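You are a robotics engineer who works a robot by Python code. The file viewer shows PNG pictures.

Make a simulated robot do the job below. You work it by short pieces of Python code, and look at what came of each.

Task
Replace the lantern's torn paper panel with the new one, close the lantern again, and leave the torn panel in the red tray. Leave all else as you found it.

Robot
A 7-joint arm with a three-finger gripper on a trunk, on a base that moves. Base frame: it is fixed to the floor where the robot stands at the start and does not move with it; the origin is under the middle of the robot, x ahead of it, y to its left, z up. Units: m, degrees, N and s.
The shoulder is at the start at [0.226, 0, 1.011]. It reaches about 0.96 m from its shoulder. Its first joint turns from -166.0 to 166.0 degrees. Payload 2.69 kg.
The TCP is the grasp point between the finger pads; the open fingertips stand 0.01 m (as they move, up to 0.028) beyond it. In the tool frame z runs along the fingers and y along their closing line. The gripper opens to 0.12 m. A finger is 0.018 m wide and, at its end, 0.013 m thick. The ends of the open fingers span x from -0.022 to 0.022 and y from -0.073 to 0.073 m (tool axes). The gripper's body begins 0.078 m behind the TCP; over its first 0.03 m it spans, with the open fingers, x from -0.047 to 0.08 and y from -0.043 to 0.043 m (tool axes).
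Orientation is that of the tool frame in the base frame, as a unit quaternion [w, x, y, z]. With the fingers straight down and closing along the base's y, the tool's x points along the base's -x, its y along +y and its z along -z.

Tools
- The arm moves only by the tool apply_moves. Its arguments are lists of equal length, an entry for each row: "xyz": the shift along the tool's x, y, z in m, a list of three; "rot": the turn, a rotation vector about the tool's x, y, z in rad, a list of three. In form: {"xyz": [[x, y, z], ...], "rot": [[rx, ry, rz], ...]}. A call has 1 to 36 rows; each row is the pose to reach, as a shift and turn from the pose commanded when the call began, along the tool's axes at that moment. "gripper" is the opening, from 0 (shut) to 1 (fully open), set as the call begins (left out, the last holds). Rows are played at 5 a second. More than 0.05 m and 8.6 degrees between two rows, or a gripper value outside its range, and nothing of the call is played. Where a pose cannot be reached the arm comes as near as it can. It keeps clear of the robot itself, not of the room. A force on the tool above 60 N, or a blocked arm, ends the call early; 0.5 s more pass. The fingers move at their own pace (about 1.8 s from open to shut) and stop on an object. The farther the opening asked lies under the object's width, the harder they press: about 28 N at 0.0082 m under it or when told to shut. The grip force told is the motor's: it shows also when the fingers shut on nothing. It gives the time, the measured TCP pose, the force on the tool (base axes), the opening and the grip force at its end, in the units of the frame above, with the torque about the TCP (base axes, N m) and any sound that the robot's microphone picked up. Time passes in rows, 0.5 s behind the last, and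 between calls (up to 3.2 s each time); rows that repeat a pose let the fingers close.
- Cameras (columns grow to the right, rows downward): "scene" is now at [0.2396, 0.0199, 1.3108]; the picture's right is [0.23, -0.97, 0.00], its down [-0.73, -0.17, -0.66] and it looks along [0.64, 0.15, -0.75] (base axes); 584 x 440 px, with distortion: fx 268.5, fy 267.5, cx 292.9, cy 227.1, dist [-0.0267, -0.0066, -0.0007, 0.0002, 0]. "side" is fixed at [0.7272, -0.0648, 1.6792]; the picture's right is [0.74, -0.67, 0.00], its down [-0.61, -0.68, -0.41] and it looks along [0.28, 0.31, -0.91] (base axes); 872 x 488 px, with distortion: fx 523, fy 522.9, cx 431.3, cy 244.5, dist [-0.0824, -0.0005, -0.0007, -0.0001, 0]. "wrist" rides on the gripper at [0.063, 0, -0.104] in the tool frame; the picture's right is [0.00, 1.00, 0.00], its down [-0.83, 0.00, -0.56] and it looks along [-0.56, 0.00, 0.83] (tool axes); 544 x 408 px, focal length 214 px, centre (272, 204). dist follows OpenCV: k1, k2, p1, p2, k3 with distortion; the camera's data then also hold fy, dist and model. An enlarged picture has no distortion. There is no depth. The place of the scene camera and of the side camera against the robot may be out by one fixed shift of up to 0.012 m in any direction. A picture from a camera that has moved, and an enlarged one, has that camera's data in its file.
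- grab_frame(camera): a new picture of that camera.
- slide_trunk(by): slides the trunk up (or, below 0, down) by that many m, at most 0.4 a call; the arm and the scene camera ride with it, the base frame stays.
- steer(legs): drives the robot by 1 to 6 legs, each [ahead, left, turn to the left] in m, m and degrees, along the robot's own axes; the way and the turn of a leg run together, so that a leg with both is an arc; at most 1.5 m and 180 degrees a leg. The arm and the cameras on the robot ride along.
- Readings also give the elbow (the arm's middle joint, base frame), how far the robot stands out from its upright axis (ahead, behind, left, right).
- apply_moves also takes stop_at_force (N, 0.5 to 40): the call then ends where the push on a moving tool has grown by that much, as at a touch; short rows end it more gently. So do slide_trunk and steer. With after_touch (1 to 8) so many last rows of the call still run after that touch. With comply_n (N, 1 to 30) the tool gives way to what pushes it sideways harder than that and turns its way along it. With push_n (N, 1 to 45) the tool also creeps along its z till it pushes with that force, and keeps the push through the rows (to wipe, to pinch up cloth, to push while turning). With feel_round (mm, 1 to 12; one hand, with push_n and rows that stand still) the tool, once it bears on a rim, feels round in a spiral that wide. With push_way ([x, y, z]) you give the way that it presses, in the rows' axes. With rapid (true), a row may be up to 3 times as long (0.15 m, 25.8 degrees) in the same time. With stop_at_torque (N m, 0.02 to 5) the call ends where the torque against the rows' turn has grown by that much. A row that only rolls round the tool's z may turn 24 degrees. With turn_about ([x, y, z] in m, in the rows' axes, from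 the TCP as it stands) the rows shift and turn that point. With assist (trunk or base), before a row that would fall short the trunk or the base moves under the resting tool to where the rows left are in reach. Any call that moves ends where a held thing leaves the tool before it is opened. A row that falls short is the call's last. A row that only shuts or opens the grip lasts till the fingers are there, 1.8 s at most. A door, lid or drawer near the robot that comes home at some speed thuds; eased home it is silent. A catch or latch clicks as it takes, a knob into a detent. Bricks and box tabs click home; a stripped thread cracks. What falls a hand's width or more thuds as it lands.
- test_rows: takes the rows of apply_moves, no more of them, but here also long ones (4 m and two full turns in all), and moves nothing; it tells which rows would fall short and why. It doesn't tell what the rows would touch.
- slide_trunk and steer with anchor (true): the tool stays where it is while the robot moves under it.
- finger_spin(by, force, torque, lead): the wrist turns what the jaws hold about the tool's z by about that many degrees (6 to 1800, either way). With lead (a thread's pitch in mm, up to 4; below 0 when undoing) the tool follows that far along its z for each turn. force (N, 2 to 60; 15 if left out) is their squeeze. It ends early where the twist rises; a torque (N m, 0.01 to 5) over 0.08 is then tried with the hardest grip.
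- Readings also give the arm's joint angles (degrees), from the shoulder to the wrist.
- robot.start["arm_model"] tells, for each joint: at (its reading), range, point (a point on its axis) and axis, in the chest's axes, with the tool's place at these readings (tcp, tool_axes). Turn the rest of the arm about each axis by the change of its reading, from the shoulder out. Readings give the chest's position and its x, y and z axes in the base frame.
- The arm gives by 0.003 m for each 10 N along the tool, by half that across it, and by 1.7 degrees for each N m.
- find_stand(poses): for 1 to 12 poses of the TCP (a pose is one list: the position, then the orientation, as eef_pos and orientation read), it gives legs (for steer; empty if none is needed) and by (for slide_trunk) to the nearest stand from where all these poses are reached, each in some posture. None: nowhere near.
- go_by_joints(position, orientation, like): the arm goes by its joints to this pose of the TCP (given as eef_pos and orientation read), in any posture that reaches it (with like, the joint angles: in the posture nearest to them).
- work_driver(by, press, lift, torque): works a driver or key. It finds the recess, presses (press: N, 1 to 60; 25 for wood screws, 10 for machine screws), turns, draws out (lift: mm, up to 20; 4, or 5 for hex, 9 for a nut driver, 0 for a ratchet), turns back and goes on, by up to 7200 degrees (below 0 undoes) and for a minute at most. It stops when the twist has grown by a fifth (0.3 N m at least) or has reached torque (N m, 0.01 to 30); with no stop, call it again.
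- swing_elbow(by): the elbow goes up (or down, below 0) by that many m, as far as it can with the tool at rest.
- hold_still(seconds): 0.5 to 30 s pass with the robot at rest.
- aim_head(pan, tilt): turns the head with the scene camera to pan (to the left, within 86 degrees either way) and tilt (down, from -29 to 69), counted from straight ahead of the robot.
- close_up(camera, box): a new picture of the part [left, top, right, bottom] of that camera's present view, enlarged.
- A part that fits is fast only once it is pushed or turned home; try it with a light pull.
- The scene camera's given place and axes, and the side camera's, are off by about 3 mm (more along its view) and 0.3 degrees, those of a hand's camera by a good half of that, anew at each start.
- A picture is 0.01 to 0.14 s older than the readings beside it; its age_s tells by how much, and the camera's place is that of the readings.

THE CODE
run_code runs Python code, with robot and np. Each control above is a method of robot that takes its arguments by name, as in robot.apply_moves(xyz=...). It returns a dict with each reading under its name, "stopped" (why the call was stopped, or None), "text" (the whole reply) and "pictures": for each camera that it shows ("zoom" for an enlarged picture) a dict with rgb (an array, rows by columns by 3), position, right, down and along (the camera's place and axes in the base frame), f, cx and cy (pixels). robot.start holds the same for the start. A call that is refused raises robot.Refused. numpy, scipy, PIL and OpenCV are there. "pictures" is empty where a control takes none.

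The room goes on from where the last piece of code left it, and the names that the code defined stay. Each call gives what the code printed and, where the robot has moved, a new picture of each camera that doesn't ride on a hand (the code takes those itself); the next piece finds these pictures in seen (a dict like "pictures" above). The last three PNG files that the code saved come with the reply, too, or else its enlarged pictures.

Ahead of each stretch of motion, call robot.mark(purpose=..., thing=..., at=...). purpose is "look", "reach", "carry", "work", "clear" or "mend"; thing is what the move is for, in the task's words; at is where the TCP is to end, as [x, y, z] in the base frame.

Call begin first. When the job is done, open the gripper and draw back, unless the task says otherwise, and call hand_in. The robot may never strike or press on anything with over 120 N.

Request:
begin()

```text
The code runs in /workdir/runs/start0.
time_s: 0.0
eef_pos: [0.5026, -0.1514, 1.0663]
orientation: [0.001, 0.0, 1.0, 0.0]
contact_force: [0.1, -0.2, 0.7]
moment: [0.0, 0.03, -0.01]
finger_gap: 0.1199
finger_force: 0.0
joint angles: [91.2, 105.7, -49.4, 118.4, -53.7, 114.9, -138.6]
elbow: [0.2456, -0.3395, 1.13]
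trunk travel left (down, up): [-0.588, 0.025]
robot x, y, heading: [0.0013, -0.0011, 0.2]
stands out: [0.554, 0.306, 0.306, 0.415]
chest position: [0.1264, -0.0013, 1.0094]
chest axes: [[1.0, 0.0, 0.0], [0.0, 1.0, 0.0], [0.0, 0.0, 1.0]]
head pan, tilt: [13.3, 48.9]
at 0 s; pictures: scene, side
```

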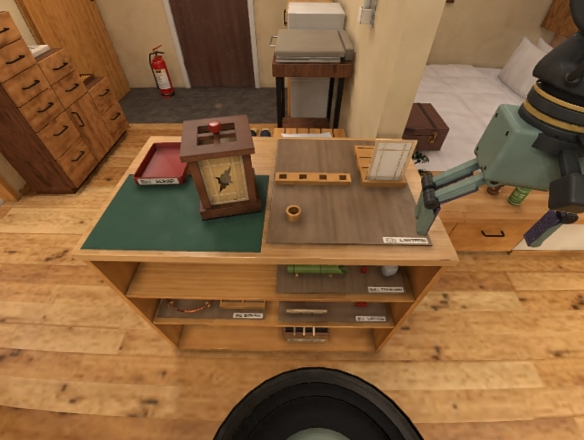

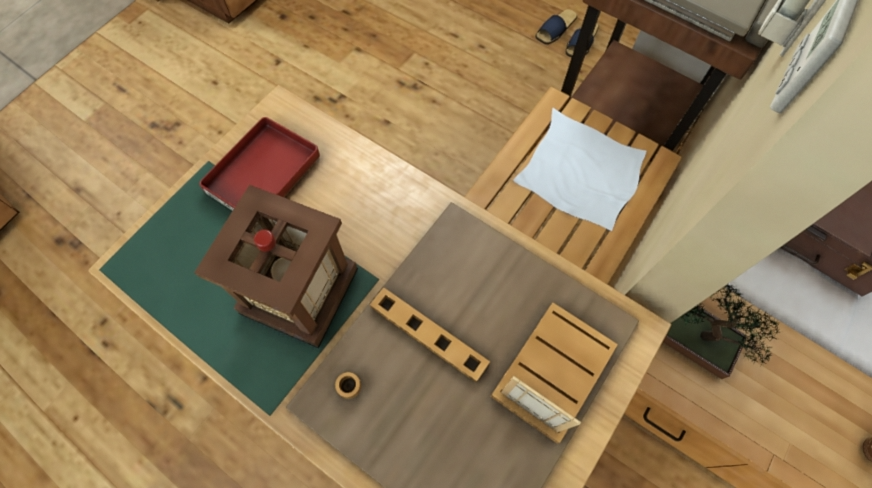

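```python
from PIL import Image
print(robot.start.keys())
for k,v in robot.start.items():
    if k not in('pictures','text'): print(k,v)
for k,v in robot.start['pictures'].items():
    print(k,{a:b for a,b in v.items() if a!='rgb'})
Z={}
Z['s1']=robot.close_up(camera='scene',box=[160,105,290,235])
Z['d1']=robot.close_up(camera='side',box=[180,170,380,360])
Z['s2']=robot.close_up(camera='scene',box=[340,125,430,200])
for k in Z:
    p=Z[k]['pictures']['zoom']; print(k,p['rgb'].shape,{a:b for a,b in p.items() if a!='rgb'})
```

```text
dict_keys(['stopped', 'text', 'time_s', 'eef_pos', 'orientation', 'contact_force', 'moment', 'finger_gap', 'finger_force', 'joint angles', 'elbow', 'trunk travel left (down, up)', 'robot x, y, heading', 'stands out', 'chest position', 'chest axes', 'head pan, tilt', 'pictures', 'arm_model'])
stopped None
time_s 0.0
eef_pos [0.5026, -0.1514, 1.0663]
orientation [0.001, 0.0, 1.0, 0.0]
contact_force [0.1, -0.2, 0.7]
moment [0.0, 0.03, -0.01]
finger_gap 0.1199
finger_force 0.0
joint angles [91.2, 105.7, -49.4, 118.4, -53.7, 114.9, -138.6]
elbow [0.2456, -0.3395, 1.13]
trunk travel left (down, up) [-0.588, 0.025]
robot x, y, heading [0.0013, -0.0011, 0.2]
stands out [0.554, 0.306, 0.306, 0.415]
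chest position [0.1264, -0.0013, 1.0094]
chest axes [[1.0, 0.0, 0.0], [0.0, 1.0, 0.0], [0.0, 0.0, 1.0]]
head pan, tilt [13.3, 48.9]
arm_model {'at': [91.2, 105.74, -49.36, 118.43, -53.71, 114.93, -138.59], 'range': [[-164.0, 164.0], [-66.0, 124.0], [-147.0, 147.0], [2.0, 147.0], [-164.0, 164.0], [-115.0, 115.0], [-172.0, 172.0]], 'point': [[0.1, 0.0, 0.1], [0.1, 0.0, 0.0], [0.0978, -0.1039, 0.0293], [0.1197, -0.3407, 0.1198], [0.2102, -0.2988, 0.1874], [0.3767, -0.1521, 0.2907], [0.3767, -0.1521, 0.2207]], 'axis': [[0.0, 0.0, -1.0], [-0.9998, 0.0209, 0.0], [-0.0201, -0.9623, 0.2713], [-0.6468, 0.2194, 0.7304], [0.68, 0.5996, 0.4221], [-0.6612, 0.7502, -0.0005], [0.0008, 0.0, -1.0]], 'slides': [False, False, False, False, False, False, False], 'tcp': [0.3768, -0.1521, 0.0553], 'tool_axes': [[-1.0, 0.0003, -0.0008], [0.0003, 1.0, 0.0], [0.0008, 0.0, -1.0]]}
scene {'position': array([0.2396, 0.0199, 1.3108]), 'right': array([ 0.2307, -0.973 ,  0.    ]), 'down': array([-0.7328, -0.1737, -0.6579]), 'along': array([ 0.6401,  0.1518, -0.7531]), 'f': 268.5, 'cx': 292.9, 'cy': 227.1, 'fy': 267.5, 'dist': array([-0.0267, -0.0066, -0.0007,  0.0002,  0.    ]), 'model': 'radial', 'age_s': 0.055}
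wrist {'position': array([ 0.4386, -0.1525,  1.1701]), 'right': array([-3.6e-03,  1.0e+00,  2.0e-04]), 'down': array([0.8306, 0.0028, 0.5568]), 'along': array([ 0.5568,  0.0022, -0.8306]), 'f': 214.0, 'cx': 272.0, 'cy': 204.0, 'age_s': 0.056}
side {'position': array([ 0.7272, -0.0648,  1.6792]), 'right': array([ 0.7436, -0.6687,  0.    ]), 'down': array([-0.6088, -0.677 , -0.4135]), 'along': array([ 0.2765,  0.3075, -0.9105]), 'f': 523.0, 'cx': 431.3, 'cy': 244.5, 'fy': 522.9, 'dist': array([-0.0824, -0.0005, -0.0007, -0.0001,  0.    ]), 'model': 'radial', 'age_s': 0.079}
s1 (443, 584, 3) {'position': array([0.2396, 0.0199, 1.3108]), 'right': array([ 0.2307, -0.973 ,  0.    ]), 'down': array([-0.7328, -0.1737, -0.6579]), 'along': array([ 0.6401,  0.1518, -0.7531]), 'f': 899.8, 'cx': 522.5, 'cy': 415.8, 'age_s': 0.055}
d1 (487, 872, 3) {'position': array([ 0.7272, -0.0648,  1.6792]), 'right': array([ 0.7436, -0.6687,  0.    ]), 'down': array([-0.6088, -0.677 , -0.4135]), 'along': array([ 0.2765,  0.3075, -0.9105]), 'f': 1309.9, 'cx': 822.9, 'cy': 190.4, 'age_s': 0.079}
s2 (443, 584, 3) {'position': array([0.2396, 0.0199, 1.3108]), 'right': array([ 0.2307, -0.973 ,  0.    ]), 'down': array([-0.7328, -0.1737, -0.6579]), 'along': array([ 0.6401,  0.1518, -0.7531]), 'f': 1557.1, 'cx': -246.6, 'cy': 600.7, 'age_s': 0.055}
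at 0 s; pictures: 002_zoom.png, 003_zoom.png, 004_zoom.png
```

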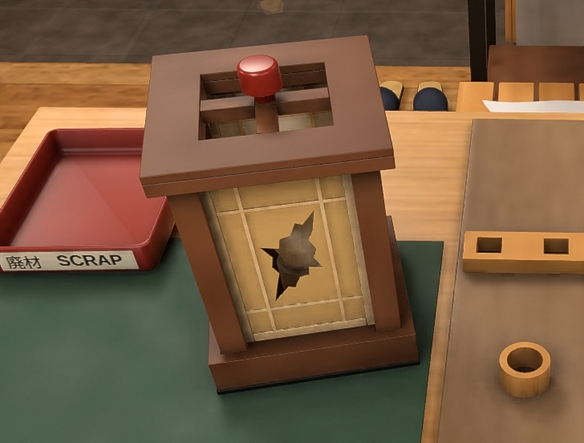

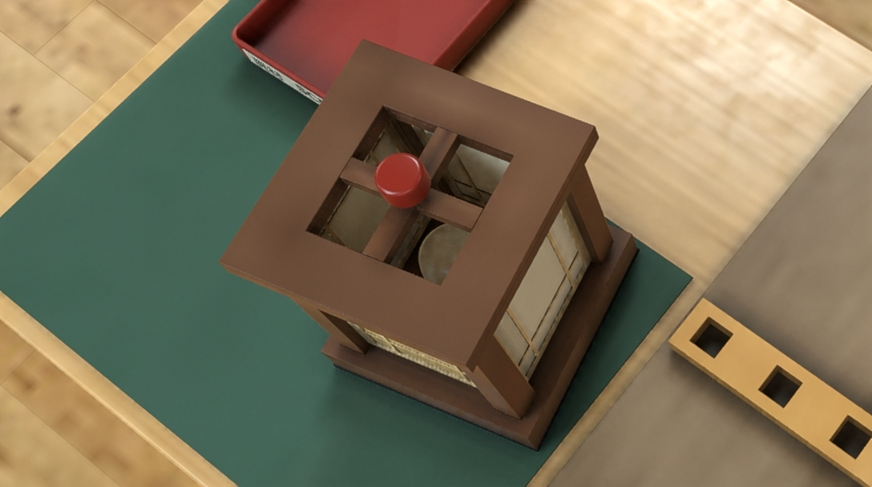

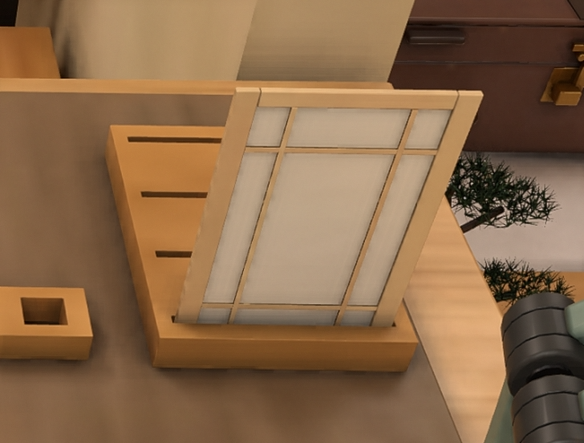

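```python
Z['s3']=robot.close_up(camera='scene',box=[175,108,265,176])
Z['d2']=robot.close_up(camera='side',box=[470,290,640,460])
Z['d3']=robot.close_up(camera='side',box=[195,180,350,320])
for k in ['s3','d2','d3']:
    p=Z[k]['pictures']['zoom']; print(k,p['rgb'].shape,{a:b for a,b in p.items() if a!='rgb'})
```

```text
s3 (443, 584, 3) {'position': array([0.2396, 0.0199, 1.3108]), 'right': array([ 0.2307, -0.973 ,  0.    ]), 'down': array([-0.7328, -0.1737, -0.6579]), 'along': array([ 0.6401,  0.1518, -0.7531]), 'f': 1710.8, 'cx': 760.6, 'cy': 769.6, 'age_s': 0.055}
d2 (487, 872, 3) {'position': array([ 0.7272, -0.0648,  1.6792]), 'right': array([ 0.7436, -0.6687,  0.    ]), 'down': array([-0.6088, -0.677 , -0.4135]), 'along': array([ 0.2765,  0.3075, -0.9105]), 'f': 1442.7, 'cx': 85.8, 'cy': -125.9, 'age_s': 0.079}
d3 (487, 872, 3) {'position': array([ 0.7272, -0.0648,  1.6792]), 'right': array([ 0.7436, -0.6687,  0.    ]), 'down': array([-0.6088, -0.677 , -0.4135]), 'along': array([ 0.2765,  0.3075, -0.9105]), 'f': 1785.6, 'cx': 986.4, 'cy': 224.1, 'age_s': 0.079}
at 0 s; pictures: 005_zoom.png, 006_zoom.png, 007_zoom.png
```

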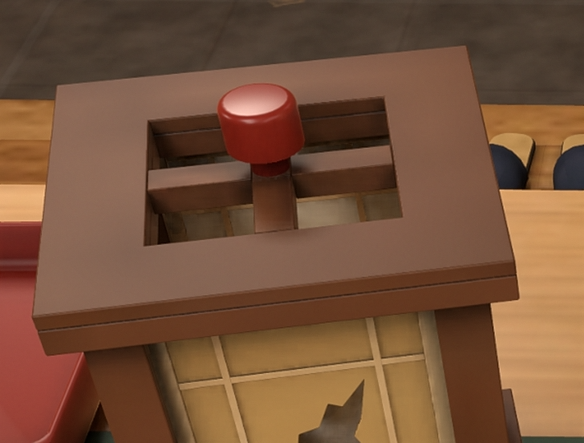

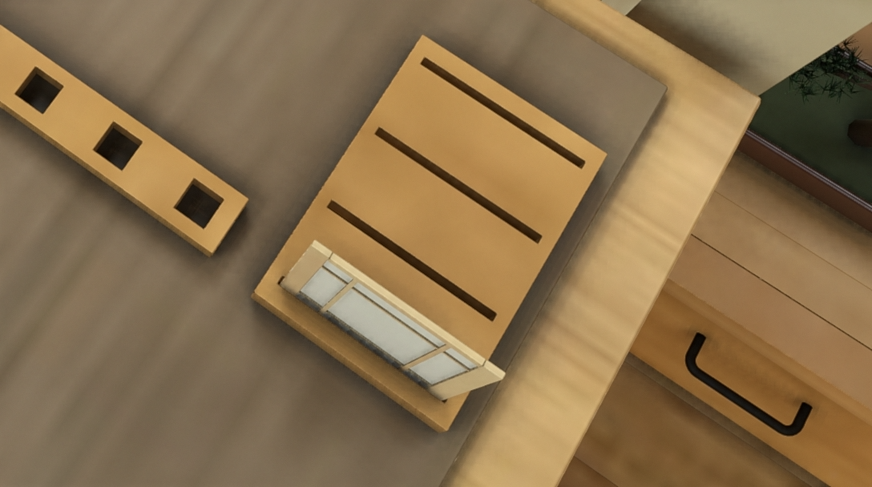

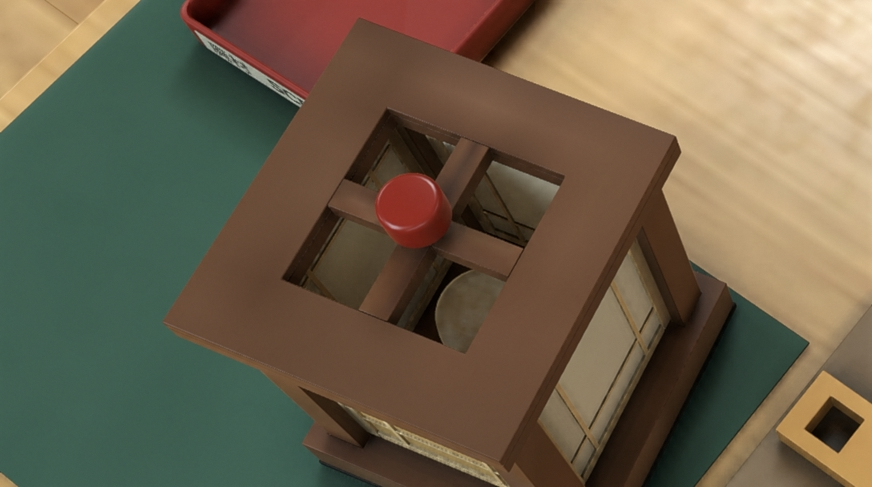

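```python
import cv2
def cam(r,name='zoom'):
    return r['pictures'][name] if 'pictures' in r else r
def ray(p,u,v):
    if 'dist' in p and p.get('dist') is not None:
        K=np.array([[p['f'],0,p['cx']],[0,p.get('fy',p['f']),p['cy']],[0,0,1]])
        x,y=cv2.undistortPoints(np.array([[[u,v]]],float),K,np.array(p['dist'],float))[0,0]
    else:
        x=(u-p['cx'])/p['f']; y=(v-p['cy'])/p.get('fy',p['f'])
    d=np.array(p['right'])*x+np.array(p['down'])*y+np.array(p['along'])
    return np.array(p['position'],float),d/np.linalg.norm(d)
def tri(*obs):
    A=np.zeros((3,3));b=np.zeros(3);R=[]
    for p,u,v in obs:
        o,d=ray(p,u,v);M=np.eye(3)-np.outer(d,d);A+=M;b+=M@o;R.append((o,M))
    X=np.linalg.solve(A,b)
    return X,[round(float(np.linalg.norm(M@(X-o)))*1000,1) for o,M in R]
def onz(p,u,v,z):
    o,d=ray(p,u,v);return o+d*(z-o[2])/d[2]
def proj(p,X):
    X=np.array(X,float)-np.array(p['position']);x=X@p['right'];y=X@p['down'];z=X@p['along']
    x/=z;y/=z
    if 'dist' in p:
        k1,k2,p1,p2,k3=p['dist'];r2=x*x+y*y;s=1+k1*r2+k2*r2*r2+k3*r2**3
        x,y=x*s+2*p1*x*y+p2*(r2+2*x*x),y*s+p1*(r2+2*y*y)+2*p2*x*y
    return np.array([p['cx']+p['f']*x,p['cy']+p.get('fy',p['f'])*y])
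np.set_printoptions(precision=4,suppress=True)
s1,s2,s3,d1,d2,d3=[cam(Z[k]) for k in ['s1','s2','s3','d1','d2','d3']]
for n,a,b in [('BL',(57,86),(359,18)),('BR',(466,45),(676,137)),('FR',(515,262),(502,462)),('FL',(33,318),(164,321)),('knobtop',(256,102),(408,203)),
 ('inBL',(148,121),(387,109)),('inBR',(385,97),(564,177)),('inFR',(403,217),(465,353)),('inFL',(144,246),(282,278))]:
    print(n,*tri((s3,*a),(d3,*b)))
for n,a,b in [('baseFRtop',(416,335),(533,433)),('baseFRbot',(418,363),(538,449)),('baseFLtop',(209,366),(321,352))]:
    print(n,*tri((s1,*a),(d1,*b)))
for n,a,b in [('panelTL',(236,88),(314,241)),('panelTR',(482,91),(504,372)),('rackFL',(156,338),(252,295)),('rackFR',(418,342),(443,431)),('rackBL',(110,125),(422,35))]:
    print(n,*tri((s2,*a),(d2,*b)))
Z['s4']=robot.close_up(camera='scene',box=[120,130,210,198])
Z['d4']=robot.close_up(camera='side',box=[185,105,335,225])
Z['s5']=robot.close_up(camera='scene',box=[185,150,275,225])
```

```text
BL [0.7961 0.4333 0.9856] [0.7, 0.7]
BR [0.8652 0.2905 0.9851] [0.7, 0.7]
FR [0.7227 0.2215 0.984 ] [0.6, 0.6]
FL [0.6537 0.3651 0.9848] [0.8, 0.8]
knobtop [0.759  0.3272 1.0106] [0.7, 0.7]
inBL [0.7792 0.3862 0.9856] [0.6, 0.6]
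inBR [0.8173 0.3066 0.9857] [1.2, 1.2]
inFR [0.7388 0.2688 0.9855] [1.1, 1.1]
inFL [0.7009 0.3486 0.9852] [0.7, 0.7]
baseFRtop [0.7266 0.2237 0.813 ] [1.1, 1.1]
baseFRbot [0.7223 0.2225 0.7853] [0.3, 0.3]
baseFLtop [0.6525 0.3647 0.8179] [0.6, 0.6]
panelTL [ 0.9017 -0.0438  0.9381] [0.6, 0.6]
panelTR [ 0.9256 -0.1503  0.9375] [1.0, 1.0]
rackFL [ 0.8831 -0.0361  0.8088] [0.9, 0.9]
rackFR [ 0.9106 -0.1625  0.8087] [0.6, 0.6]
rackBL [1.075  0.0041 0.8078] [0.5, 0.5]
at 0 s; pictures: 008_zoom.png, 009_zoom.png, 010_zoom.png
```

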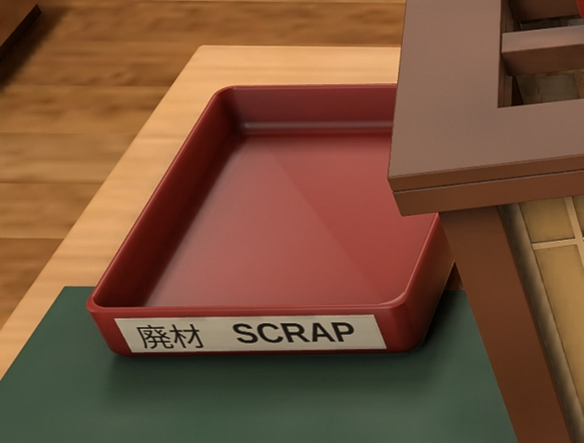

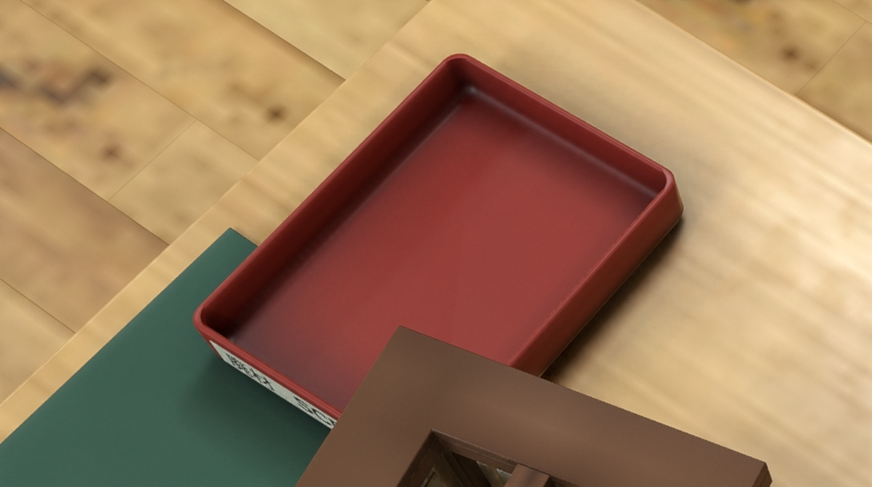

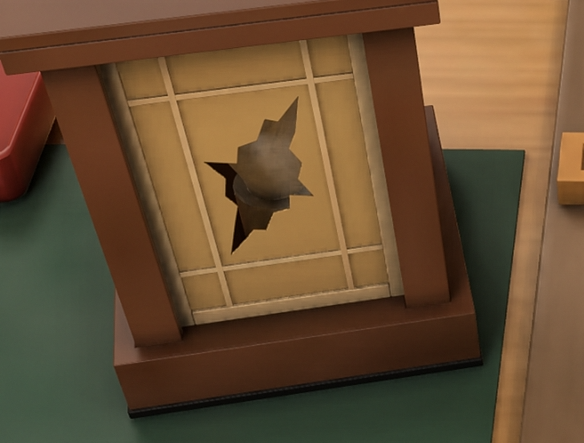

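```python
s4,d4,s5=[cam(Z[k]) for k in ['s4','d4','s5']]
for n,a,b in [('trayFL',(88,305),(194,320)),('trayBL',(224,87),(456,53))]:
    print(n,*tri((s4,*a),(d4,*b)))
print('matBL',*tri((s4,66,286),(d4,231,228)))
def projN(p,X):
    X=X-np.array(p['position']);x=X@p['right'];y=X@p['down'];z=X@p['along']
    x=x/z;y=y/z
    if 'dist' in p:
        k1,k2,p1,p2,k3=p['dist'];r2=x*x+y*y;s=1+k1*r2+k2*r2*r2+k3*r2**3
        x,y=x*s+2*p1*x*y+p2*(r2+2*x*x),y*s+p1*(r2+2*y*y)+2*p2*x*y
    return p['cx']+p['f']*x,p['cy']+p.get('fy',p['f'])*y
def ortho(p,z,xr,yr,res,grid=0.1):
    xs=np.arange(xr[1],xr[0],-res);ys=np.arange(yr[1],yr[0],-res)
    X=np.stack(np.broadcast_arrays(xs[:,None],ys[None,:],z),-1)
    u,v=projN(p,X)
    im=cv2.remap(np.ascontiguousarray(p['rgb']),u.astype('f4'),v.astype('f4'),cv2.INTER_CUBIC)
    if grid:
        for x in np.arange(np.ceil(xr[0]/grid)*grid,xr[1],grid):
            r=int(round((xr[1]-x)/res));cv2.line(im,(0,r),(im.shape[1],r),(0,255,255),1);cv2.putText(im,'%.2f'%x,(2,r-2),0,0.4,(255,255,255))
        for y in np.arange(np.ceil(yr[0]/grid)*grid,yr[1],grid):
            c=int(round((yr[1]-y)/res));cv2.line(im,(c,0),(c,im.shape[0]),(0,255,255),1);cv2.putText(im,'%.2f'%y,(c+2,12),0,0.4,(255,255,255))
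    return im
Image.fromarray(ortho(robot.start['pictures']['side'],0.785,(0.45,1.25),(-0.35,0.8),0.0012)).save('map.png')
w=robot.grab_frame(camera='wrist')['pictures']['wrist']
Image.fromarray(w['rgb']).resize((1088,816)).save('w.png')
g=cam(robot.close_up(camera='scene',box=[400,100,584,260]))
Image.fromarray(g['rgb']).save('g.png')
```

```text
trayFL [0.7403 0.6236 0.8188] [0.1, 0.1]
trayBL [0.9266 0.6739 0.815 ] [0.9, 0.9]
matBL [0.7841 0.6839 0.7865] [0.2, 0.2]
at 0 s; pictures: map.png, w.png, g.png
```

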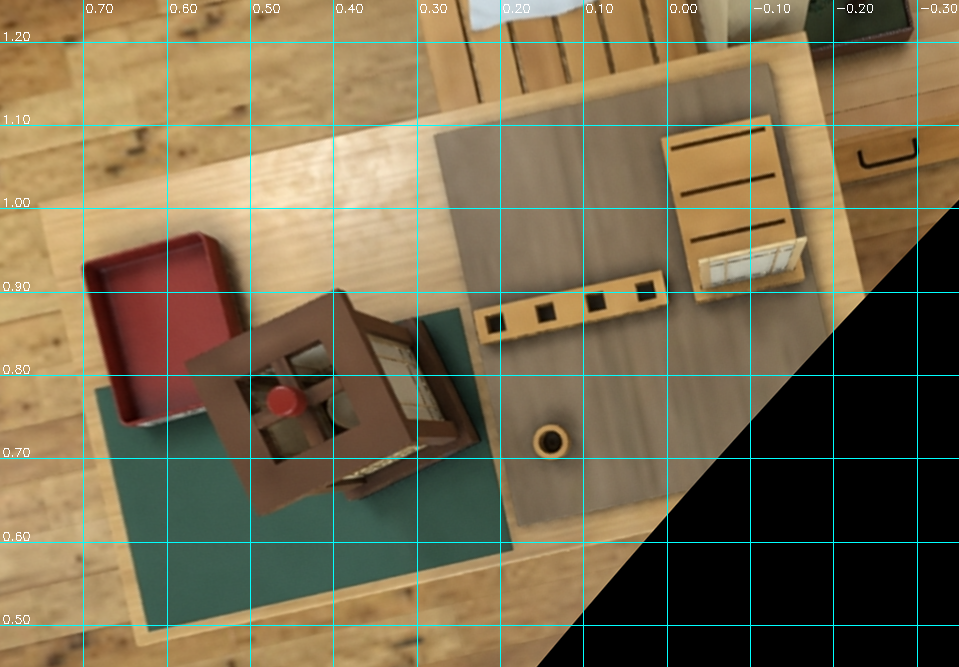

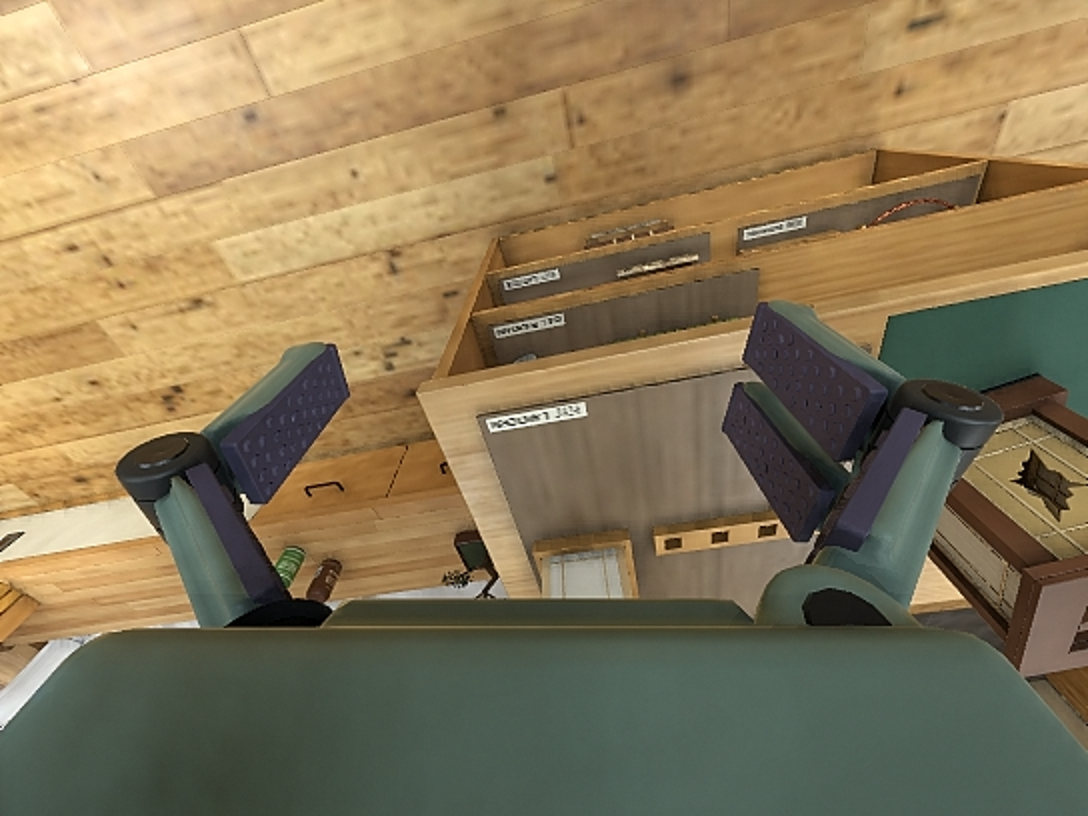

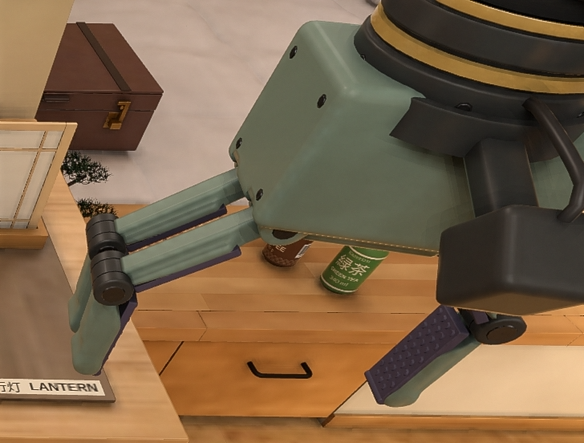

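```python
from scipy.spatial.transform import Rotation as Rot, Slerp
Z['w1']=robot.close_up(camera='wrist',box=[444,180,544,340])
Z['d5']=robot.close_up(camera='side',box=[270,200,370,350])
Z['d6']=robot.close_up(camera='side',box=[190,240,335,350])
def q2R(q): return Rot.from_quat([q[1],q[2],q[3],q[0]])
def R2q(R):
    q=R.as_quat();return [float(q[3]),float(q[0]),float(q[1]),float(q[2])]
R0=q2R([0,0,1,0])
def down(yaw): return Rot.from_euler('z',yaw,degrees=True)*R0
for name,p,yaws in [('knob',[0.7594,0.3276,1.0],[25.6,-64.4,115.6]),('front',[0.705,0.302,0.95],[-64.4,115.6]),('fronthi',[0.705,0.302,1.13],[-64.4,115.6]),('rack',[0.914,-0.097,0.925],[-77.5,102.5]),('rackhi',[0.914,-0.097,1.1],[-77.5,102.5]),('capdown',[0.62,0.5,0.82],[25.6,-64.4,115.6])]:
    for y in yaws:
        r=robot.find_stand(poses=[p+R2q(down(y))]); print(name,y,r['text'] if isinstance(r,dict) else r)
```

```text
knob 25.6 legs: [[0.075, 0.075, 0.0]]
by: 0.0
knob -64.4 legs: [[0.075, 0.075, 0.0]]
by: 0.0
knob 115.6 legs: [[0.075, 0.075, 0.0]]
by: 0.0
front -64.4 legs: [[0.0, 0.075, 0.0]]
by: 0.0
front 115.6 legs: [[0.0, 0.075, 0.0]]
by: 0.0
fronthi -64.4 legs: [[0.075, 0.075, 0.0]]
by: 0.0
fronthi 115.6 legs: [[0.075, 0.075, 0.0]]
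by: 0.0
rack -77.5 legs: [[0.15, 0.0, 0.0]]
by: 0.0
rack 102.5 legs: [[0.15, 0.0, 0.0]]
by: 0.0
rackhi -77.5 legs: [[0.225, 0.0, 0.0]]
by: 0.0
rackhi 102.5 legs: [[0.225, 0.0, 0.0]]
by: 0.0
capdown 25.6 legs: [[0.0, 0.075, 0.0]]
by: 0.0
capdown -64.4 legs: [[0.0, 0.075, 0.0]]
by: 0.0
capdown 115.6 legs: [[0.0, 0.075, 0.0]]
by: 0.0
at 0 s; pictures: scene, side, 013_zoom.png, 014_zoom.png, 015_zoom.png
```

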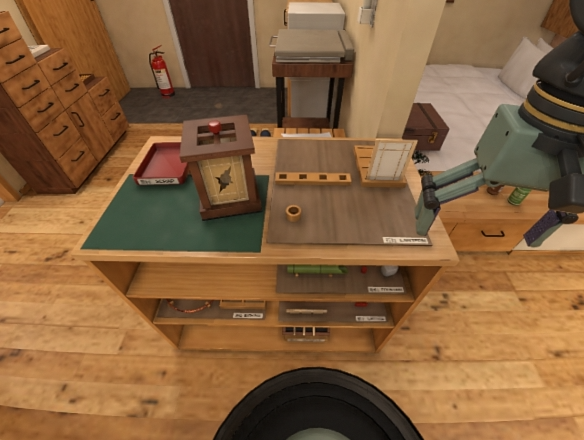

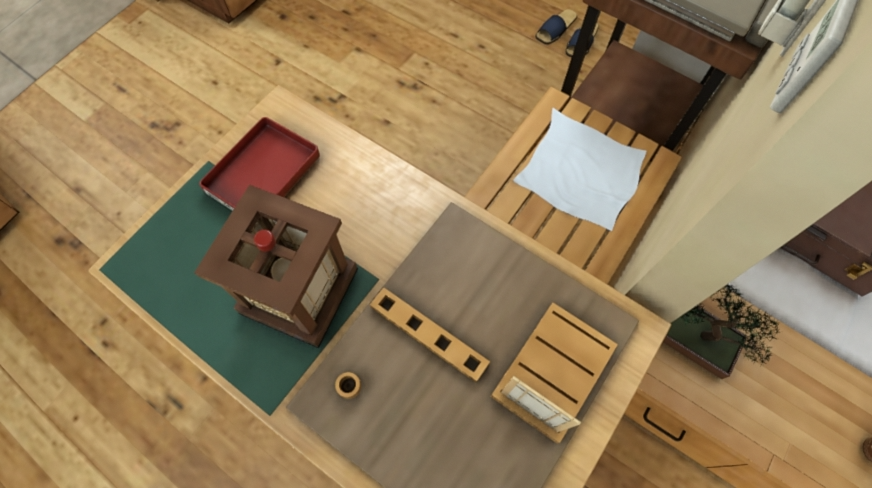

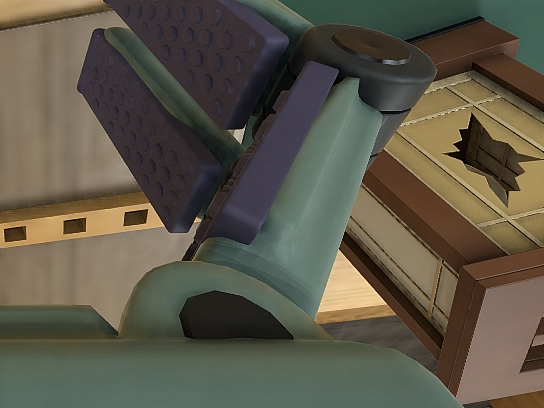

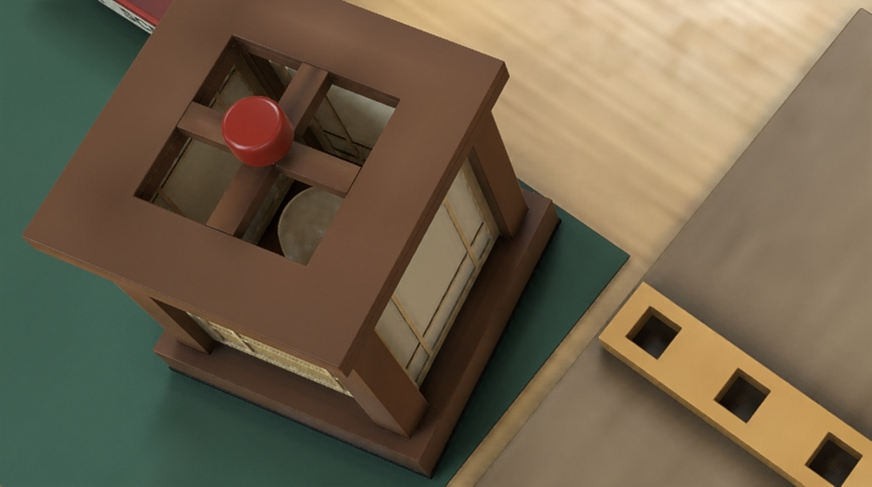

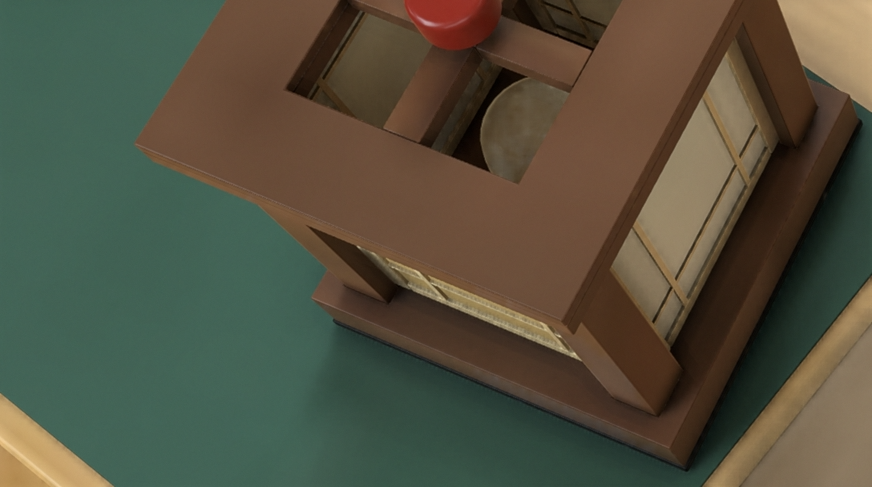

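```python
for n,p,uv in [('FL',d4,(194,320)),('BL',d4,(456,53)),('BR',d4,(674,172)),('FRs',s4,(408,306)),('FLs',s4,(88,305))]:
    print(n,onz(p,*uv,0.817))
AM=robot.start['arm_model']
JP=np.array(AM['point']);JA=np.array(AM['axis']);JA/=np.linalg.norm(JA,axis=1)[:,None];Q0=np.array(AM['at']);RNG=np.array(AM['range'])
T0=np.array(AM['tcp']);TR0=Rot.from_matrix(np.array(AM['tool_axes']).T)
def fk(q):
    R=np.eye(3);t=np.zeros(3);pts=[]
    for i in range(7):
        pts.append(R@JP[i]+t)
        Ri=Rot.from_rotvec(JA[i]*np.radians(q[i]-Q0[i])).as_matrix()
        t=R@(JP[i]-Ri@JP[i])+t;R=R@Ri
    return R@T0+t,Rot.from_matrix(R)*TR0,np.array(pts)
from scipy.optimize import least_squares
def ik(p,R,base,q0,ch=1.0094,w=0.0003):
    Rb=Rot.from_euler('z',base[2],degrees=True);c=np.array([base[0],base[1],ch])+Rb.apply([0.1251,0,0])
    pl=Rb.inv().apply(np.array(p)-c);Rl=Rb.inv()*R
    def f(q):
        a,b,_=fk(q);return np.r_[(a-pl)*10,(Rl.inv()*b).as_rotvec()*2,(q-q0)*w]
    s=least_squares(f,np.clip(q0,RNG[:,0]+.1,RNG[:,1]-.1),bounds=(RNG[:,0],RNG[:,1]))
    a,b,pts=fk(s.x)
    return s.x,np.linalg.norm(a-pl),np.degrees((Rl.inv()*b).magnitude()),Rb.apply(pts)+c
def tilt(head,theta):
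    # closing line in the vertical plane at heading 'head'; tool z theta degrees under the horizontal
    return Rot.from_euler('z',head,degrees=True)*Rot.from_euler('y',-(90-theta),degrees=True)*down(-90)
print(tilt(15,25).as_matrix())
poses=[('knobhi',[0.7594,0.3276,1.06],down(-64.4)),('knob',[0.7594,0.3276,1.0],down(-64.4)),('capset',[0.768,-0.023,0.83],down(-77.4)),('front',[0.705,0.302,0.95],down(-64.4)),('fronthi',[0.705,0.302,1.14],down(-64.4)),('tray',[0.80,0.567,0.848],tilt(15,25)),('fronthi',[0.705,0.302,1.14],down(-64.4)),('rackhi',[0.914,-0.097,1.0],down(-77.5)),('rack',[0.914,-0.097,0.925],down(-77.5))]
for base in [(0.20,0.09,12.6),(0.21,0.06,12.6),(0.19,0.14,12.6),(0.20,0.09,0)]:
    q=Q0.copy();print(base,robot.__class__.__name__)
    for n,p,R in poses:
        q,e,er,pts=ik(p,R,base,q);print('  ',n,np.round(q),round(e*1000,1),round(er,1),'elbow',np.round(pts[3],2),'wrist',np.round(pts[5],2))
print(robot.find_stand(poses=[list(p)+R2q(R) for n,p,R in poses])['text'])
```

```text
FL [0.7404 0.6249 0.817 ]
BL [0.926  0.6734 0.817 ]
BR [0.9653 0.5386 0.817 ]
FRs [0.7759 0.4809 0.817 ]
FLs [0.7422 0.626  0.817 ]
[[-0.2588  0.4082  0.8754]
 [ 0.9659  0.1094  0.2346]
 [-0.      0.9063 -0.4226]]
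(0.2, 0.09, 12.6) Robot
   knobhi [ 51. 124. -67. 108. -50.  98. -36.] 0.0 0.0 elbow [ 0.67 -0.01  1.22] wrist [0.76 0.33 1.3 ]
   knob [ 51. 121. -72. 114. -55.  92. -34.] 0.0 0.0 elbow [ 0.68 -0.02  1.2 ] wrist [0.76 0.33 1.24]
   capset [102. 105. -88. 126. -77.  82. -66.] 0.0 0.0 elbow [ 0.46 -0.21  1.11] wrist [ 0.77 -0.02  1.07]
   front [ 60. 124. -72. 129. -53.  81. -31.] 0.0 0.0 elbow [ 0.64 -0.05  1.22] wrist [0.71 0.3  1.19]
   fronthi [ 53. 124. -52. 106. -44. 110. -30.] 0.0 0.0 elbow [ 0.66 -0.02  1.23] wrist [0.71 0.3  1.38]
   tray [   6.  100. -106.  121. -149.  101.   26.] 0.0 0.0 elbow [0.77 0.22 1.06] wrist [0.59 0.51 0.95]
   fronthi [ 48. 119. -49. 106. -47. 115. -25.] 0.0 0.0 elbow [ 0.68 -0.01  1.2 ] wrist [0.71 0.3  1.38]
   rackhi [ 80. 103. -71.  81. -79. 111. -84.] 0.0 0.0 elbow [ 0.59 -0.17  1.1 ] wrist [ 0.91 -0.1   1.24]
   rack [ 82.  97. -75.  88. -84. 105. -82.] 0.0 0.0 elbow [ 0.58 -0.18  1.06] wrist [ 0.91 -0.1   1.16]
(0.21, 0.06, 12.6) Robot
   knobhi [ 45. 124. -68. 106. -51.  98. -32.] 0.0 0.0 elbow [ 0.69 -0.02  1.22] wrist [0.76 0.33 1.3 ]
   knob [ 46. 121. -73. 113. -55.  92. -30.] 0.0 0.0 elbow [ 0.7  -0.03  1.2 ] wrist [0.76 0.33 1.24]
   capset [100. 105. -87. 130. -77.  82. -61.] 0.0 0.0 elbow [ 0.48 -0.24  1.1 ] wrist [ 0.77 -0.02  1.07]
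   front [ 53. 124. -73. 128. -53.  81. -26.] 0.0 0.0 elbow [ 0.67 -0.06  1.22] wrist [0.71 0.3  1.19]
   fronthi [ 47. 124. -53. 104. -45. 110. -25.] 0.0 0.0 elbow [ 0.68 -0.03  1.23] wrist [0.71 0.3  1.38]
   tray [   0.  101. -107.  116. -146.  100.   27.] 0.0 0.0 elbow [0.77 0.22 1.07] wrist [0.59 0.51 0.95]
   fronthi [ 42. 119. -50. 104. -48. 115. -20.] 0.0 0.0 elbow [ 0.71 -0.02  1.2 ] wrist [0.71 0.3  1.38]
   rackhi [ 79. 101. -68.  86. -79. 112. -78.] 0.0 0.0 elbow [ 0.6  -0.2   1.09] wrist [ 0.91 -0.1   1.24]
   rack [ 82.  95. -73.  93. -84. 107. -77.] 0.0 0.0 elbow [ 0.59 -0.21  1.05] wrist [ 0.91 -0.1   1.16]
(0.19, 0.14, 12.6) Robot
   knobhi [ 60. 124. -65. 110. -50.  98. -43.] 0.0 0.0 elbow [ 0.63 -0.    1.22] wrist [0.76 0.33 1.3 ]
   knob [ 60. 121. -70. 117. -54.  92. -41.] 0.0 0.0 elbow [ 0.64 -0.01  1.2 ] wrist [0.76 0.33 1.24]
   capset [104. 106. -90. 120. -76.  82. -75.] 0.0 0.0 elbow [ 0.44 -0.16  1.11] wrist [ 0.77 -0.02  1.07]
   front [ 70. 124. -70. 131. -52.  81. -39.] 0.0 0.0 elbow [ 0.59 -0.04  1.22] wrist [0.71 0.3  1.19]
   fronthi [ 63. 124. -50. 107. -43. 110. -38.] 0.0 0.0 elbow [ 0.61 -0.02  1.23] wrist [0.71 0.3  1.38]
   tray [  15.   97. -104.  128. -153.  101.   23.] 0.0 0.0 elbow [0.77 0.21 1.05] wrist [0.59 0.51 0.95]
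   fronthi [ 58. 118. -48. 107. -46. 115. -32.] 0.0 0.0 elbow [ 0.64 -0.01  1.2 ] wrist [0.71 0.3  1.38]
   rackhi [ 80. 105. -74.  73. -80. 109. -93.] 0.0 0.0 elbow [ 0.57 -0.12  1.11] wrist [ 0.91 -0.1   1.24]
   rack [ 82.  99. -78.  79. -83. 104. -91.] 0.0 0.0 elbow [ 0.57 -0.13  1.07] wrist [ 0.91 -0.1   1.16]
(0.2, 0.09, 0) Robot
   knobhi [ 29. 124. -70. 104. -52.  98. -31.] 0.0 0.0 elbow [ 0.7  -0.02  1.22] wrist [0.76 0.33 1.3 ]
   knob [ 29. 120. -74. 111. -56.  92. -29.] 0.0 0.0 elbow [ 0.71 -0.03  1.2 ] wrist [0.76 0.33 1.24]
   capset [ 85. 105. -87. 131. -77.  82. -57.] 0.0 0.0 elbow [ 0.49 -0.25  1.11] wrist [ 0.77 -0.02  1.07]
   front [ 37. 124. -75. 125. -54.  81. -25.] 0.0 0.0 elbow [ 0.68 -0.06  1.22] wrist [0.71 0.3  1.19]
   fronthi [ 30. 124. -55. 102. -46. 110. -24.] 0.0 0.0 elbow [ 0.69 -0.03  1.23] wrist [0.71 0.3  1.38]
   tray [ -15.  101. -107.  113. -145.   99.   27.] 0.0 0.0 elbow [0.76 0.21 1.07] wrist [0.59 0.51 0.95]
   fronthi [ 25. 119. -52. 102. -50. 115. -19.] 0.0 0.0 elbow [ 0.71 -0.02  1.2 ] wrist [0.71 0.3  1.38]
   rackhi [ 65. 101. -68.  87. -79. 112. -76.] 0.0 0.0 elbow [ 0.6  -0.21  1.09] wrist [ 0.91 -0.1   1.24]
   rack [ 67.  95. -73.  93. -84. 107. -75.] 0.0 0.0 elbow [ 0.59 -0.23  1.05] wrist [ 0.91 -0.1   1.16]
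legs: [[0.15, 0.0, 0.0]]
by: 0.0
at 0 s; pictures: scene, side
```

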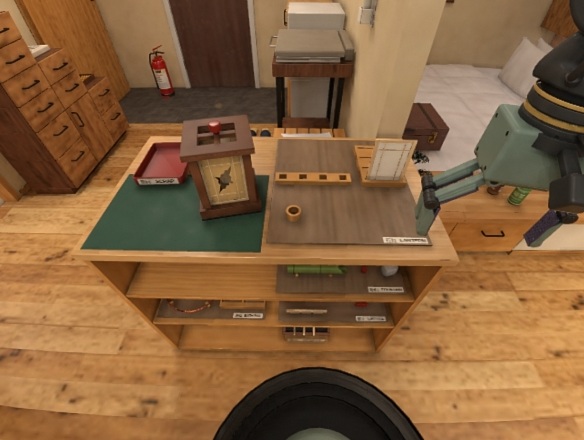

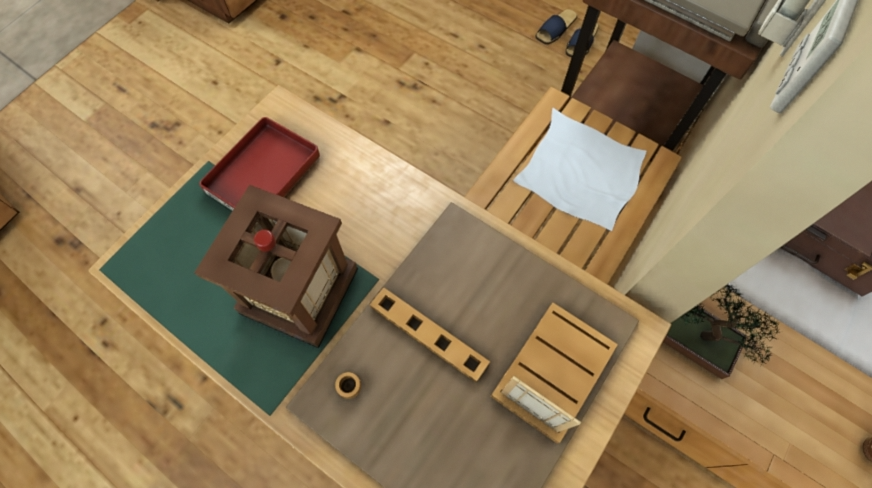

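```python
LC=np.array([0.7594,0.3276]);LH=25.6
def lant_clear(pts,top=0.98):
    Rl=Rot.from_euler('z',LH,degrees=True).inv();m=9
    for a,b in [(pts[1],pts[3]),(pts[3],pts[5])]:
        S=a+(b-a)*np.linspace(0,1,20)[:,None];L=Rl.apply(S-np.r_[LC,0])
        d=np.c_[np.maximum(abs(L[:,0])-.072,0),np.maximum(abs(L[:,1])-.072,0),np.maximum(L[:,2]-top,0)]
        m=min(m,np.linalg.norm(d,axis=1).min())
    return m
def family(p,R,base,qs,ch=1.0094):
    out=[]
    for j3 in range(-135,-10,12):
        Rb=Rot.from_euler('z',base[2],degrees=True);c=np.array([base[0],base[1],ch])+Rb.apply([0.1251,0,0])
        pl=Rb.inv().apply(np.array(p)-c);Rl=Rb.inv()*R
        idx=[0,1,3,4,5,6]
        def f(x):
            q=np.zeros(7);q[idx]=x;q[2]=j3
            a,b,_=fk(q);return np.r_[(a-pl)*10,(Rl.inv()*b).as_rotvec()*2]
        s=least_squares(f,np.array(qs,float)[idx],max_nfev=40)
        q=np.zeros(7);q[idx]=s.x;q[2]=j3
        ok=s.cost<1e-6 and (q>=RNG[:,0]).all() and (q<=RNG[:,1]).all()
        if ok:
            pts=Rb.apply(fk(q)[2])+c;out.append((q,pts))
    return out
for base in [(0.15,0.0,0),(0.15,0.12,12.6),(0.14,0.2,12.6),(0.12,0.3,12.6),(0.10,0.42,12.6)]:
    print(base)
    for q,pts in family([0.80,0.567,0.848],tilt(15,25),base,[20,100,-90,110,-140,90,20]):
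        print('   ',np.round(q),np.round(pts[3],2),round(lant_clear(pts),3))
```

```text
(0.15, 0.0, 0)
    [ -37.  118. -135.   90. -125.   72.   35.] [0.62 0.22 1.16] 0.083
    [ -30.  111. -123.   90. -133.   79.   29.] [0.66 0.2  1.12] 0.061
    [ -25.  101. -111.   90. -143.   86.   21.] [0.68 0.18 1.07] 0.037
    [ -22.   90.  -99.   90. -154.   93.   11.] [0.69 0.17 1.  ] 0.025
(0.15, 0.12, 12.6)
    [   3.  121. -123.  121. -139.   80.   42.] [0.68 0.25 1.18] 0.084
    [  11.  108. -111.  121. -147.   90.   30.] [0.72 0.21 1.11] 0.045
    [  16.   88.  -99.  121. -159.   99.   12.] [0.73 0.18 0.99] 0.007
(0.14, 0.2, 12.6)
    [  24.  109. -111.  132. -151.   87.   30.] [0.7  0.21 1.12] 0.051
    [  31.   86.  -99.  132. -164.   97.    7.] [0.71 0.17 0.98] 0.017
(0.12, 0.3, 12.6)
    [  44.  110. -111.  141. -160.   79.   27.] [0.65 0.2  1.12] 0.064
(0.1, 0.42, 12.6)
at 0 s; pictures: none, as the robot has not moved
```

```python
import time
t0=time.time()
for ch in [1.0094,1.03]:
  for base in [(0.15,0,0),(0.12,0,0),(0.12,-0.05,0),(0.15,-0.05,0),(0.12,-0.1,0),(0.09,-0.05,0),(0.09,0.0,0)]:
    f=family([0.80,0.567,0.852],tilt(13,27),base,[-20,100,-100,90,-140,90,20],ch)
    cl=[round(lant_clear(p),3) for q,p in f]
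    a=family([0.705,0.302,1.13],down(-64.4),base,[25,119,-52,100,-50,115,-19],ch)
    b=family([0.914,-0.097,0.965],down(-77.5),base,[65,101,-68,87,-79,112,-76],ch)
    c=family([0.7594,0.3276,1.04],down(-64.4),base,[25,119,-52,100,-50,115,-19],ch)
    print(ch,base,'tray',cl,'hi',[(int(q[1]),int(q[5])) for q,p in a],'rack',[(int(q[1]),int(q[5])) for q,p in b],'knob',len(c))
print(time.time()-t0)
```

```text
1.0094 (0.15, 0, 0) tray [np.float64(0.091), np.float64(0.07), np.float64(0.044), np.float64(0.023), np.float64(0.025)] hi [] rack [(113, 94), (102, 105)] knob 1
1.0094 (0.12, 0, 0) tray [np.float64(0.094), np.float64(0.074), np.float64(0.051), np.float64(0.036), np.float64(0.038)] hi [] rack [(120, 89), (111, 97), (101, 106)] knob 2
1.0094 (0.12, -0.05, 0) tray [np.float64(0.089), np.float64(0.073), np.float64(0.058), np.float64(0.049), np.float64(0.05)] hi [] rack [(121, 88), (111, 96), (101, 106)] knob 2
1.0094 (0.15, -0.05, 0) tray [np.float64(0.085), np.float64(0.067), np.float64(0.048), np.float64(0.037), np.float64(0.038)] hi [] rack [(114, 94), (102, 105)] knob 2
1.0094 (0.12, -0.1, 0) tray [np.float64(0.09), np.float64(0.08), np.float64(0.072), np.float64(0.068), np.float64(0.068)] hi [(120, 114)] rack [(121, 88), (111, 96), (101, 106)] knob 3
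1.0094 (0.09, -0.05, 0) tray [np.float64(0.095), np.float64(0.081), np.float64(0.069), np.float64(0.063), np.float64(0.063)] hi [(121, 113)] rack [(117, 91), (109, 99), (101, 107)] knob 2
1.0094 (0.09, 0.0, 0) tray [np.float64(0.098), np.float64(0.079), np.float64(0.061), np.float64(0.049), np.float64(0.051)] hi [] rack [(117, 92), (109, 99), (100, 107)] knob 2
1.03 (0.15, 0, 0) tray [np.float64(0.092), np.float64(0.07), np.float64(0.044), np.float64(0.024)] hi [(116, 114)] rack [(122, 84), (111, 94), (99, 105)] knob 1
1.03 (0.12, 0, 0) tray [np.float64(0.095), np.float64(0.074), np.float64(0.052), np.float64(0.036)] hi [] rack [(118, 87), (108, 96), (99, 106)] knob 2
1.03 (0.12, -0.05, 0) tray [np.float64(0.09), np.float64(0.074), np.float64(0.059), np.float64(0.05), np.float64(0.051)] hi [(122, 109)] rack [(119, 87), (109, 95), (99, 106)] knob 2
1.03 (0.15, -0.05, 0) tray [np.float64(0.086), np.float64(0.068), np.float64(0.049), np.float64(0.037)] hi [] rack [(122, 83), (111, 93), (99, 105)] knob 2
1.03 (0.12, -0.1, 0) tray [np.float64(0.091), np.float64(0.081), np.float64(0.073), np.float64(0.069), np.float64(0.069)] hi [(118, 112)] rack [(119, 86), (109, 95), (99, 106)] knob 3
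1.03 (0.09, -0.05, 0) tray [np.float64(0.096), np.float64(0.081), np.float64(0.069), np.float64(0.063), np.float64(0.064)] hi [(120, 111)] rack [(123, 83), (116, 90), (107, 98), (98, 106)] knob 2
1.03 (0.09, 0.0, 0) tray [np.float64(0.098), np.float64(0.079), np.float64(0.061), np.float64(0.05)] hi [(123, 107)] rack [(122, 84), (115, 90), (107, 98), (98, 106)] knob 2
10.645090341567993
at 0 s; pictures: none, as the robot has not moved
```

```python
W0=w
W0z={k:cam(robot.close_up(camera='wrist',box=b)) for k,b in [('a',[454,170,544,350]),('b',[255,240,405,310])]}
robot.mark(purpose='reach',thing="lantern's lid",at=[0.62,-0.24,1.066])
r=robot.steer(legs=[[0.12,-0.09,0]]);print(r['text'])
robot.mark(purpose='look',thing='lantern',at=r['eef_pos'])
r=robot.aim_head(pan=30,tilt=42);print(r['text'])
```

```text
time_s: 1.7
eef_pos: [0.621, -0.242, 1.066]
orientation: [0.001, 0.001, 1.0, 0.0]
contact_force: [0.6, -1.0, -0.3]
moment: [0.01, 0.01, 0.05]
finger_gap: 0.1199
finger_force: 0.1
joint angles: [91.2, 105.7, -49.4, 118.4, -53.7, 114.9, -138.6]
elbow: [0.3611, -0.4317, 1.1312]
trunk travel left (down, up): [-0.588, 0.025]
robot x, y, heading: [0.1173, -0.0886, -0.2]
stands out: [0.554, 0.306, 0.306, 0.415]
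chest position: [0.2447, -0.0904, 1.0107]
chest axes: [[1.0, -0.0018, -0.0001], [0.0018, 1.0, 0.0002], [0.0001, -0.0002, 1.0]]
head pan, tilt: [13.3, 48.9]
time_s: 2.9
eef_pos: [0.6213, -0.2423, 1.0661]
orientation: [0.001, 0.001, 1.0, 0.0]
contact_force: [-0.1, -0.1, 0.8]
moment: [-0.01, -0.01, 0.0]
finger_gap: 0.1199
finger_force: 0.1
joint angles: [91.2, 105.7, -49.4, 118.4, -53.7, 114.9, -138.6]
elbow: [0.3604, -0.4322, 1.1309]
trunk travel left (down, up): [-0.588, 0.025]
robot x, y, heading: [0.1178, -0.0889, -0.2]
stands out: [0.554, 0.306, 0.306, 0.415]
chest position: [0.2451, -0.0907, 1.0107]
chest axes: [[1.0, -0.0018, 0.0], [0.0018, 1.0, 0.0], [0.0, 0.0, 1.0]]
head pan, tilt: [30.0, 42.0]
at 3 s; pictures: scene, side, 033_zoom.png, 034_zoom.png
```

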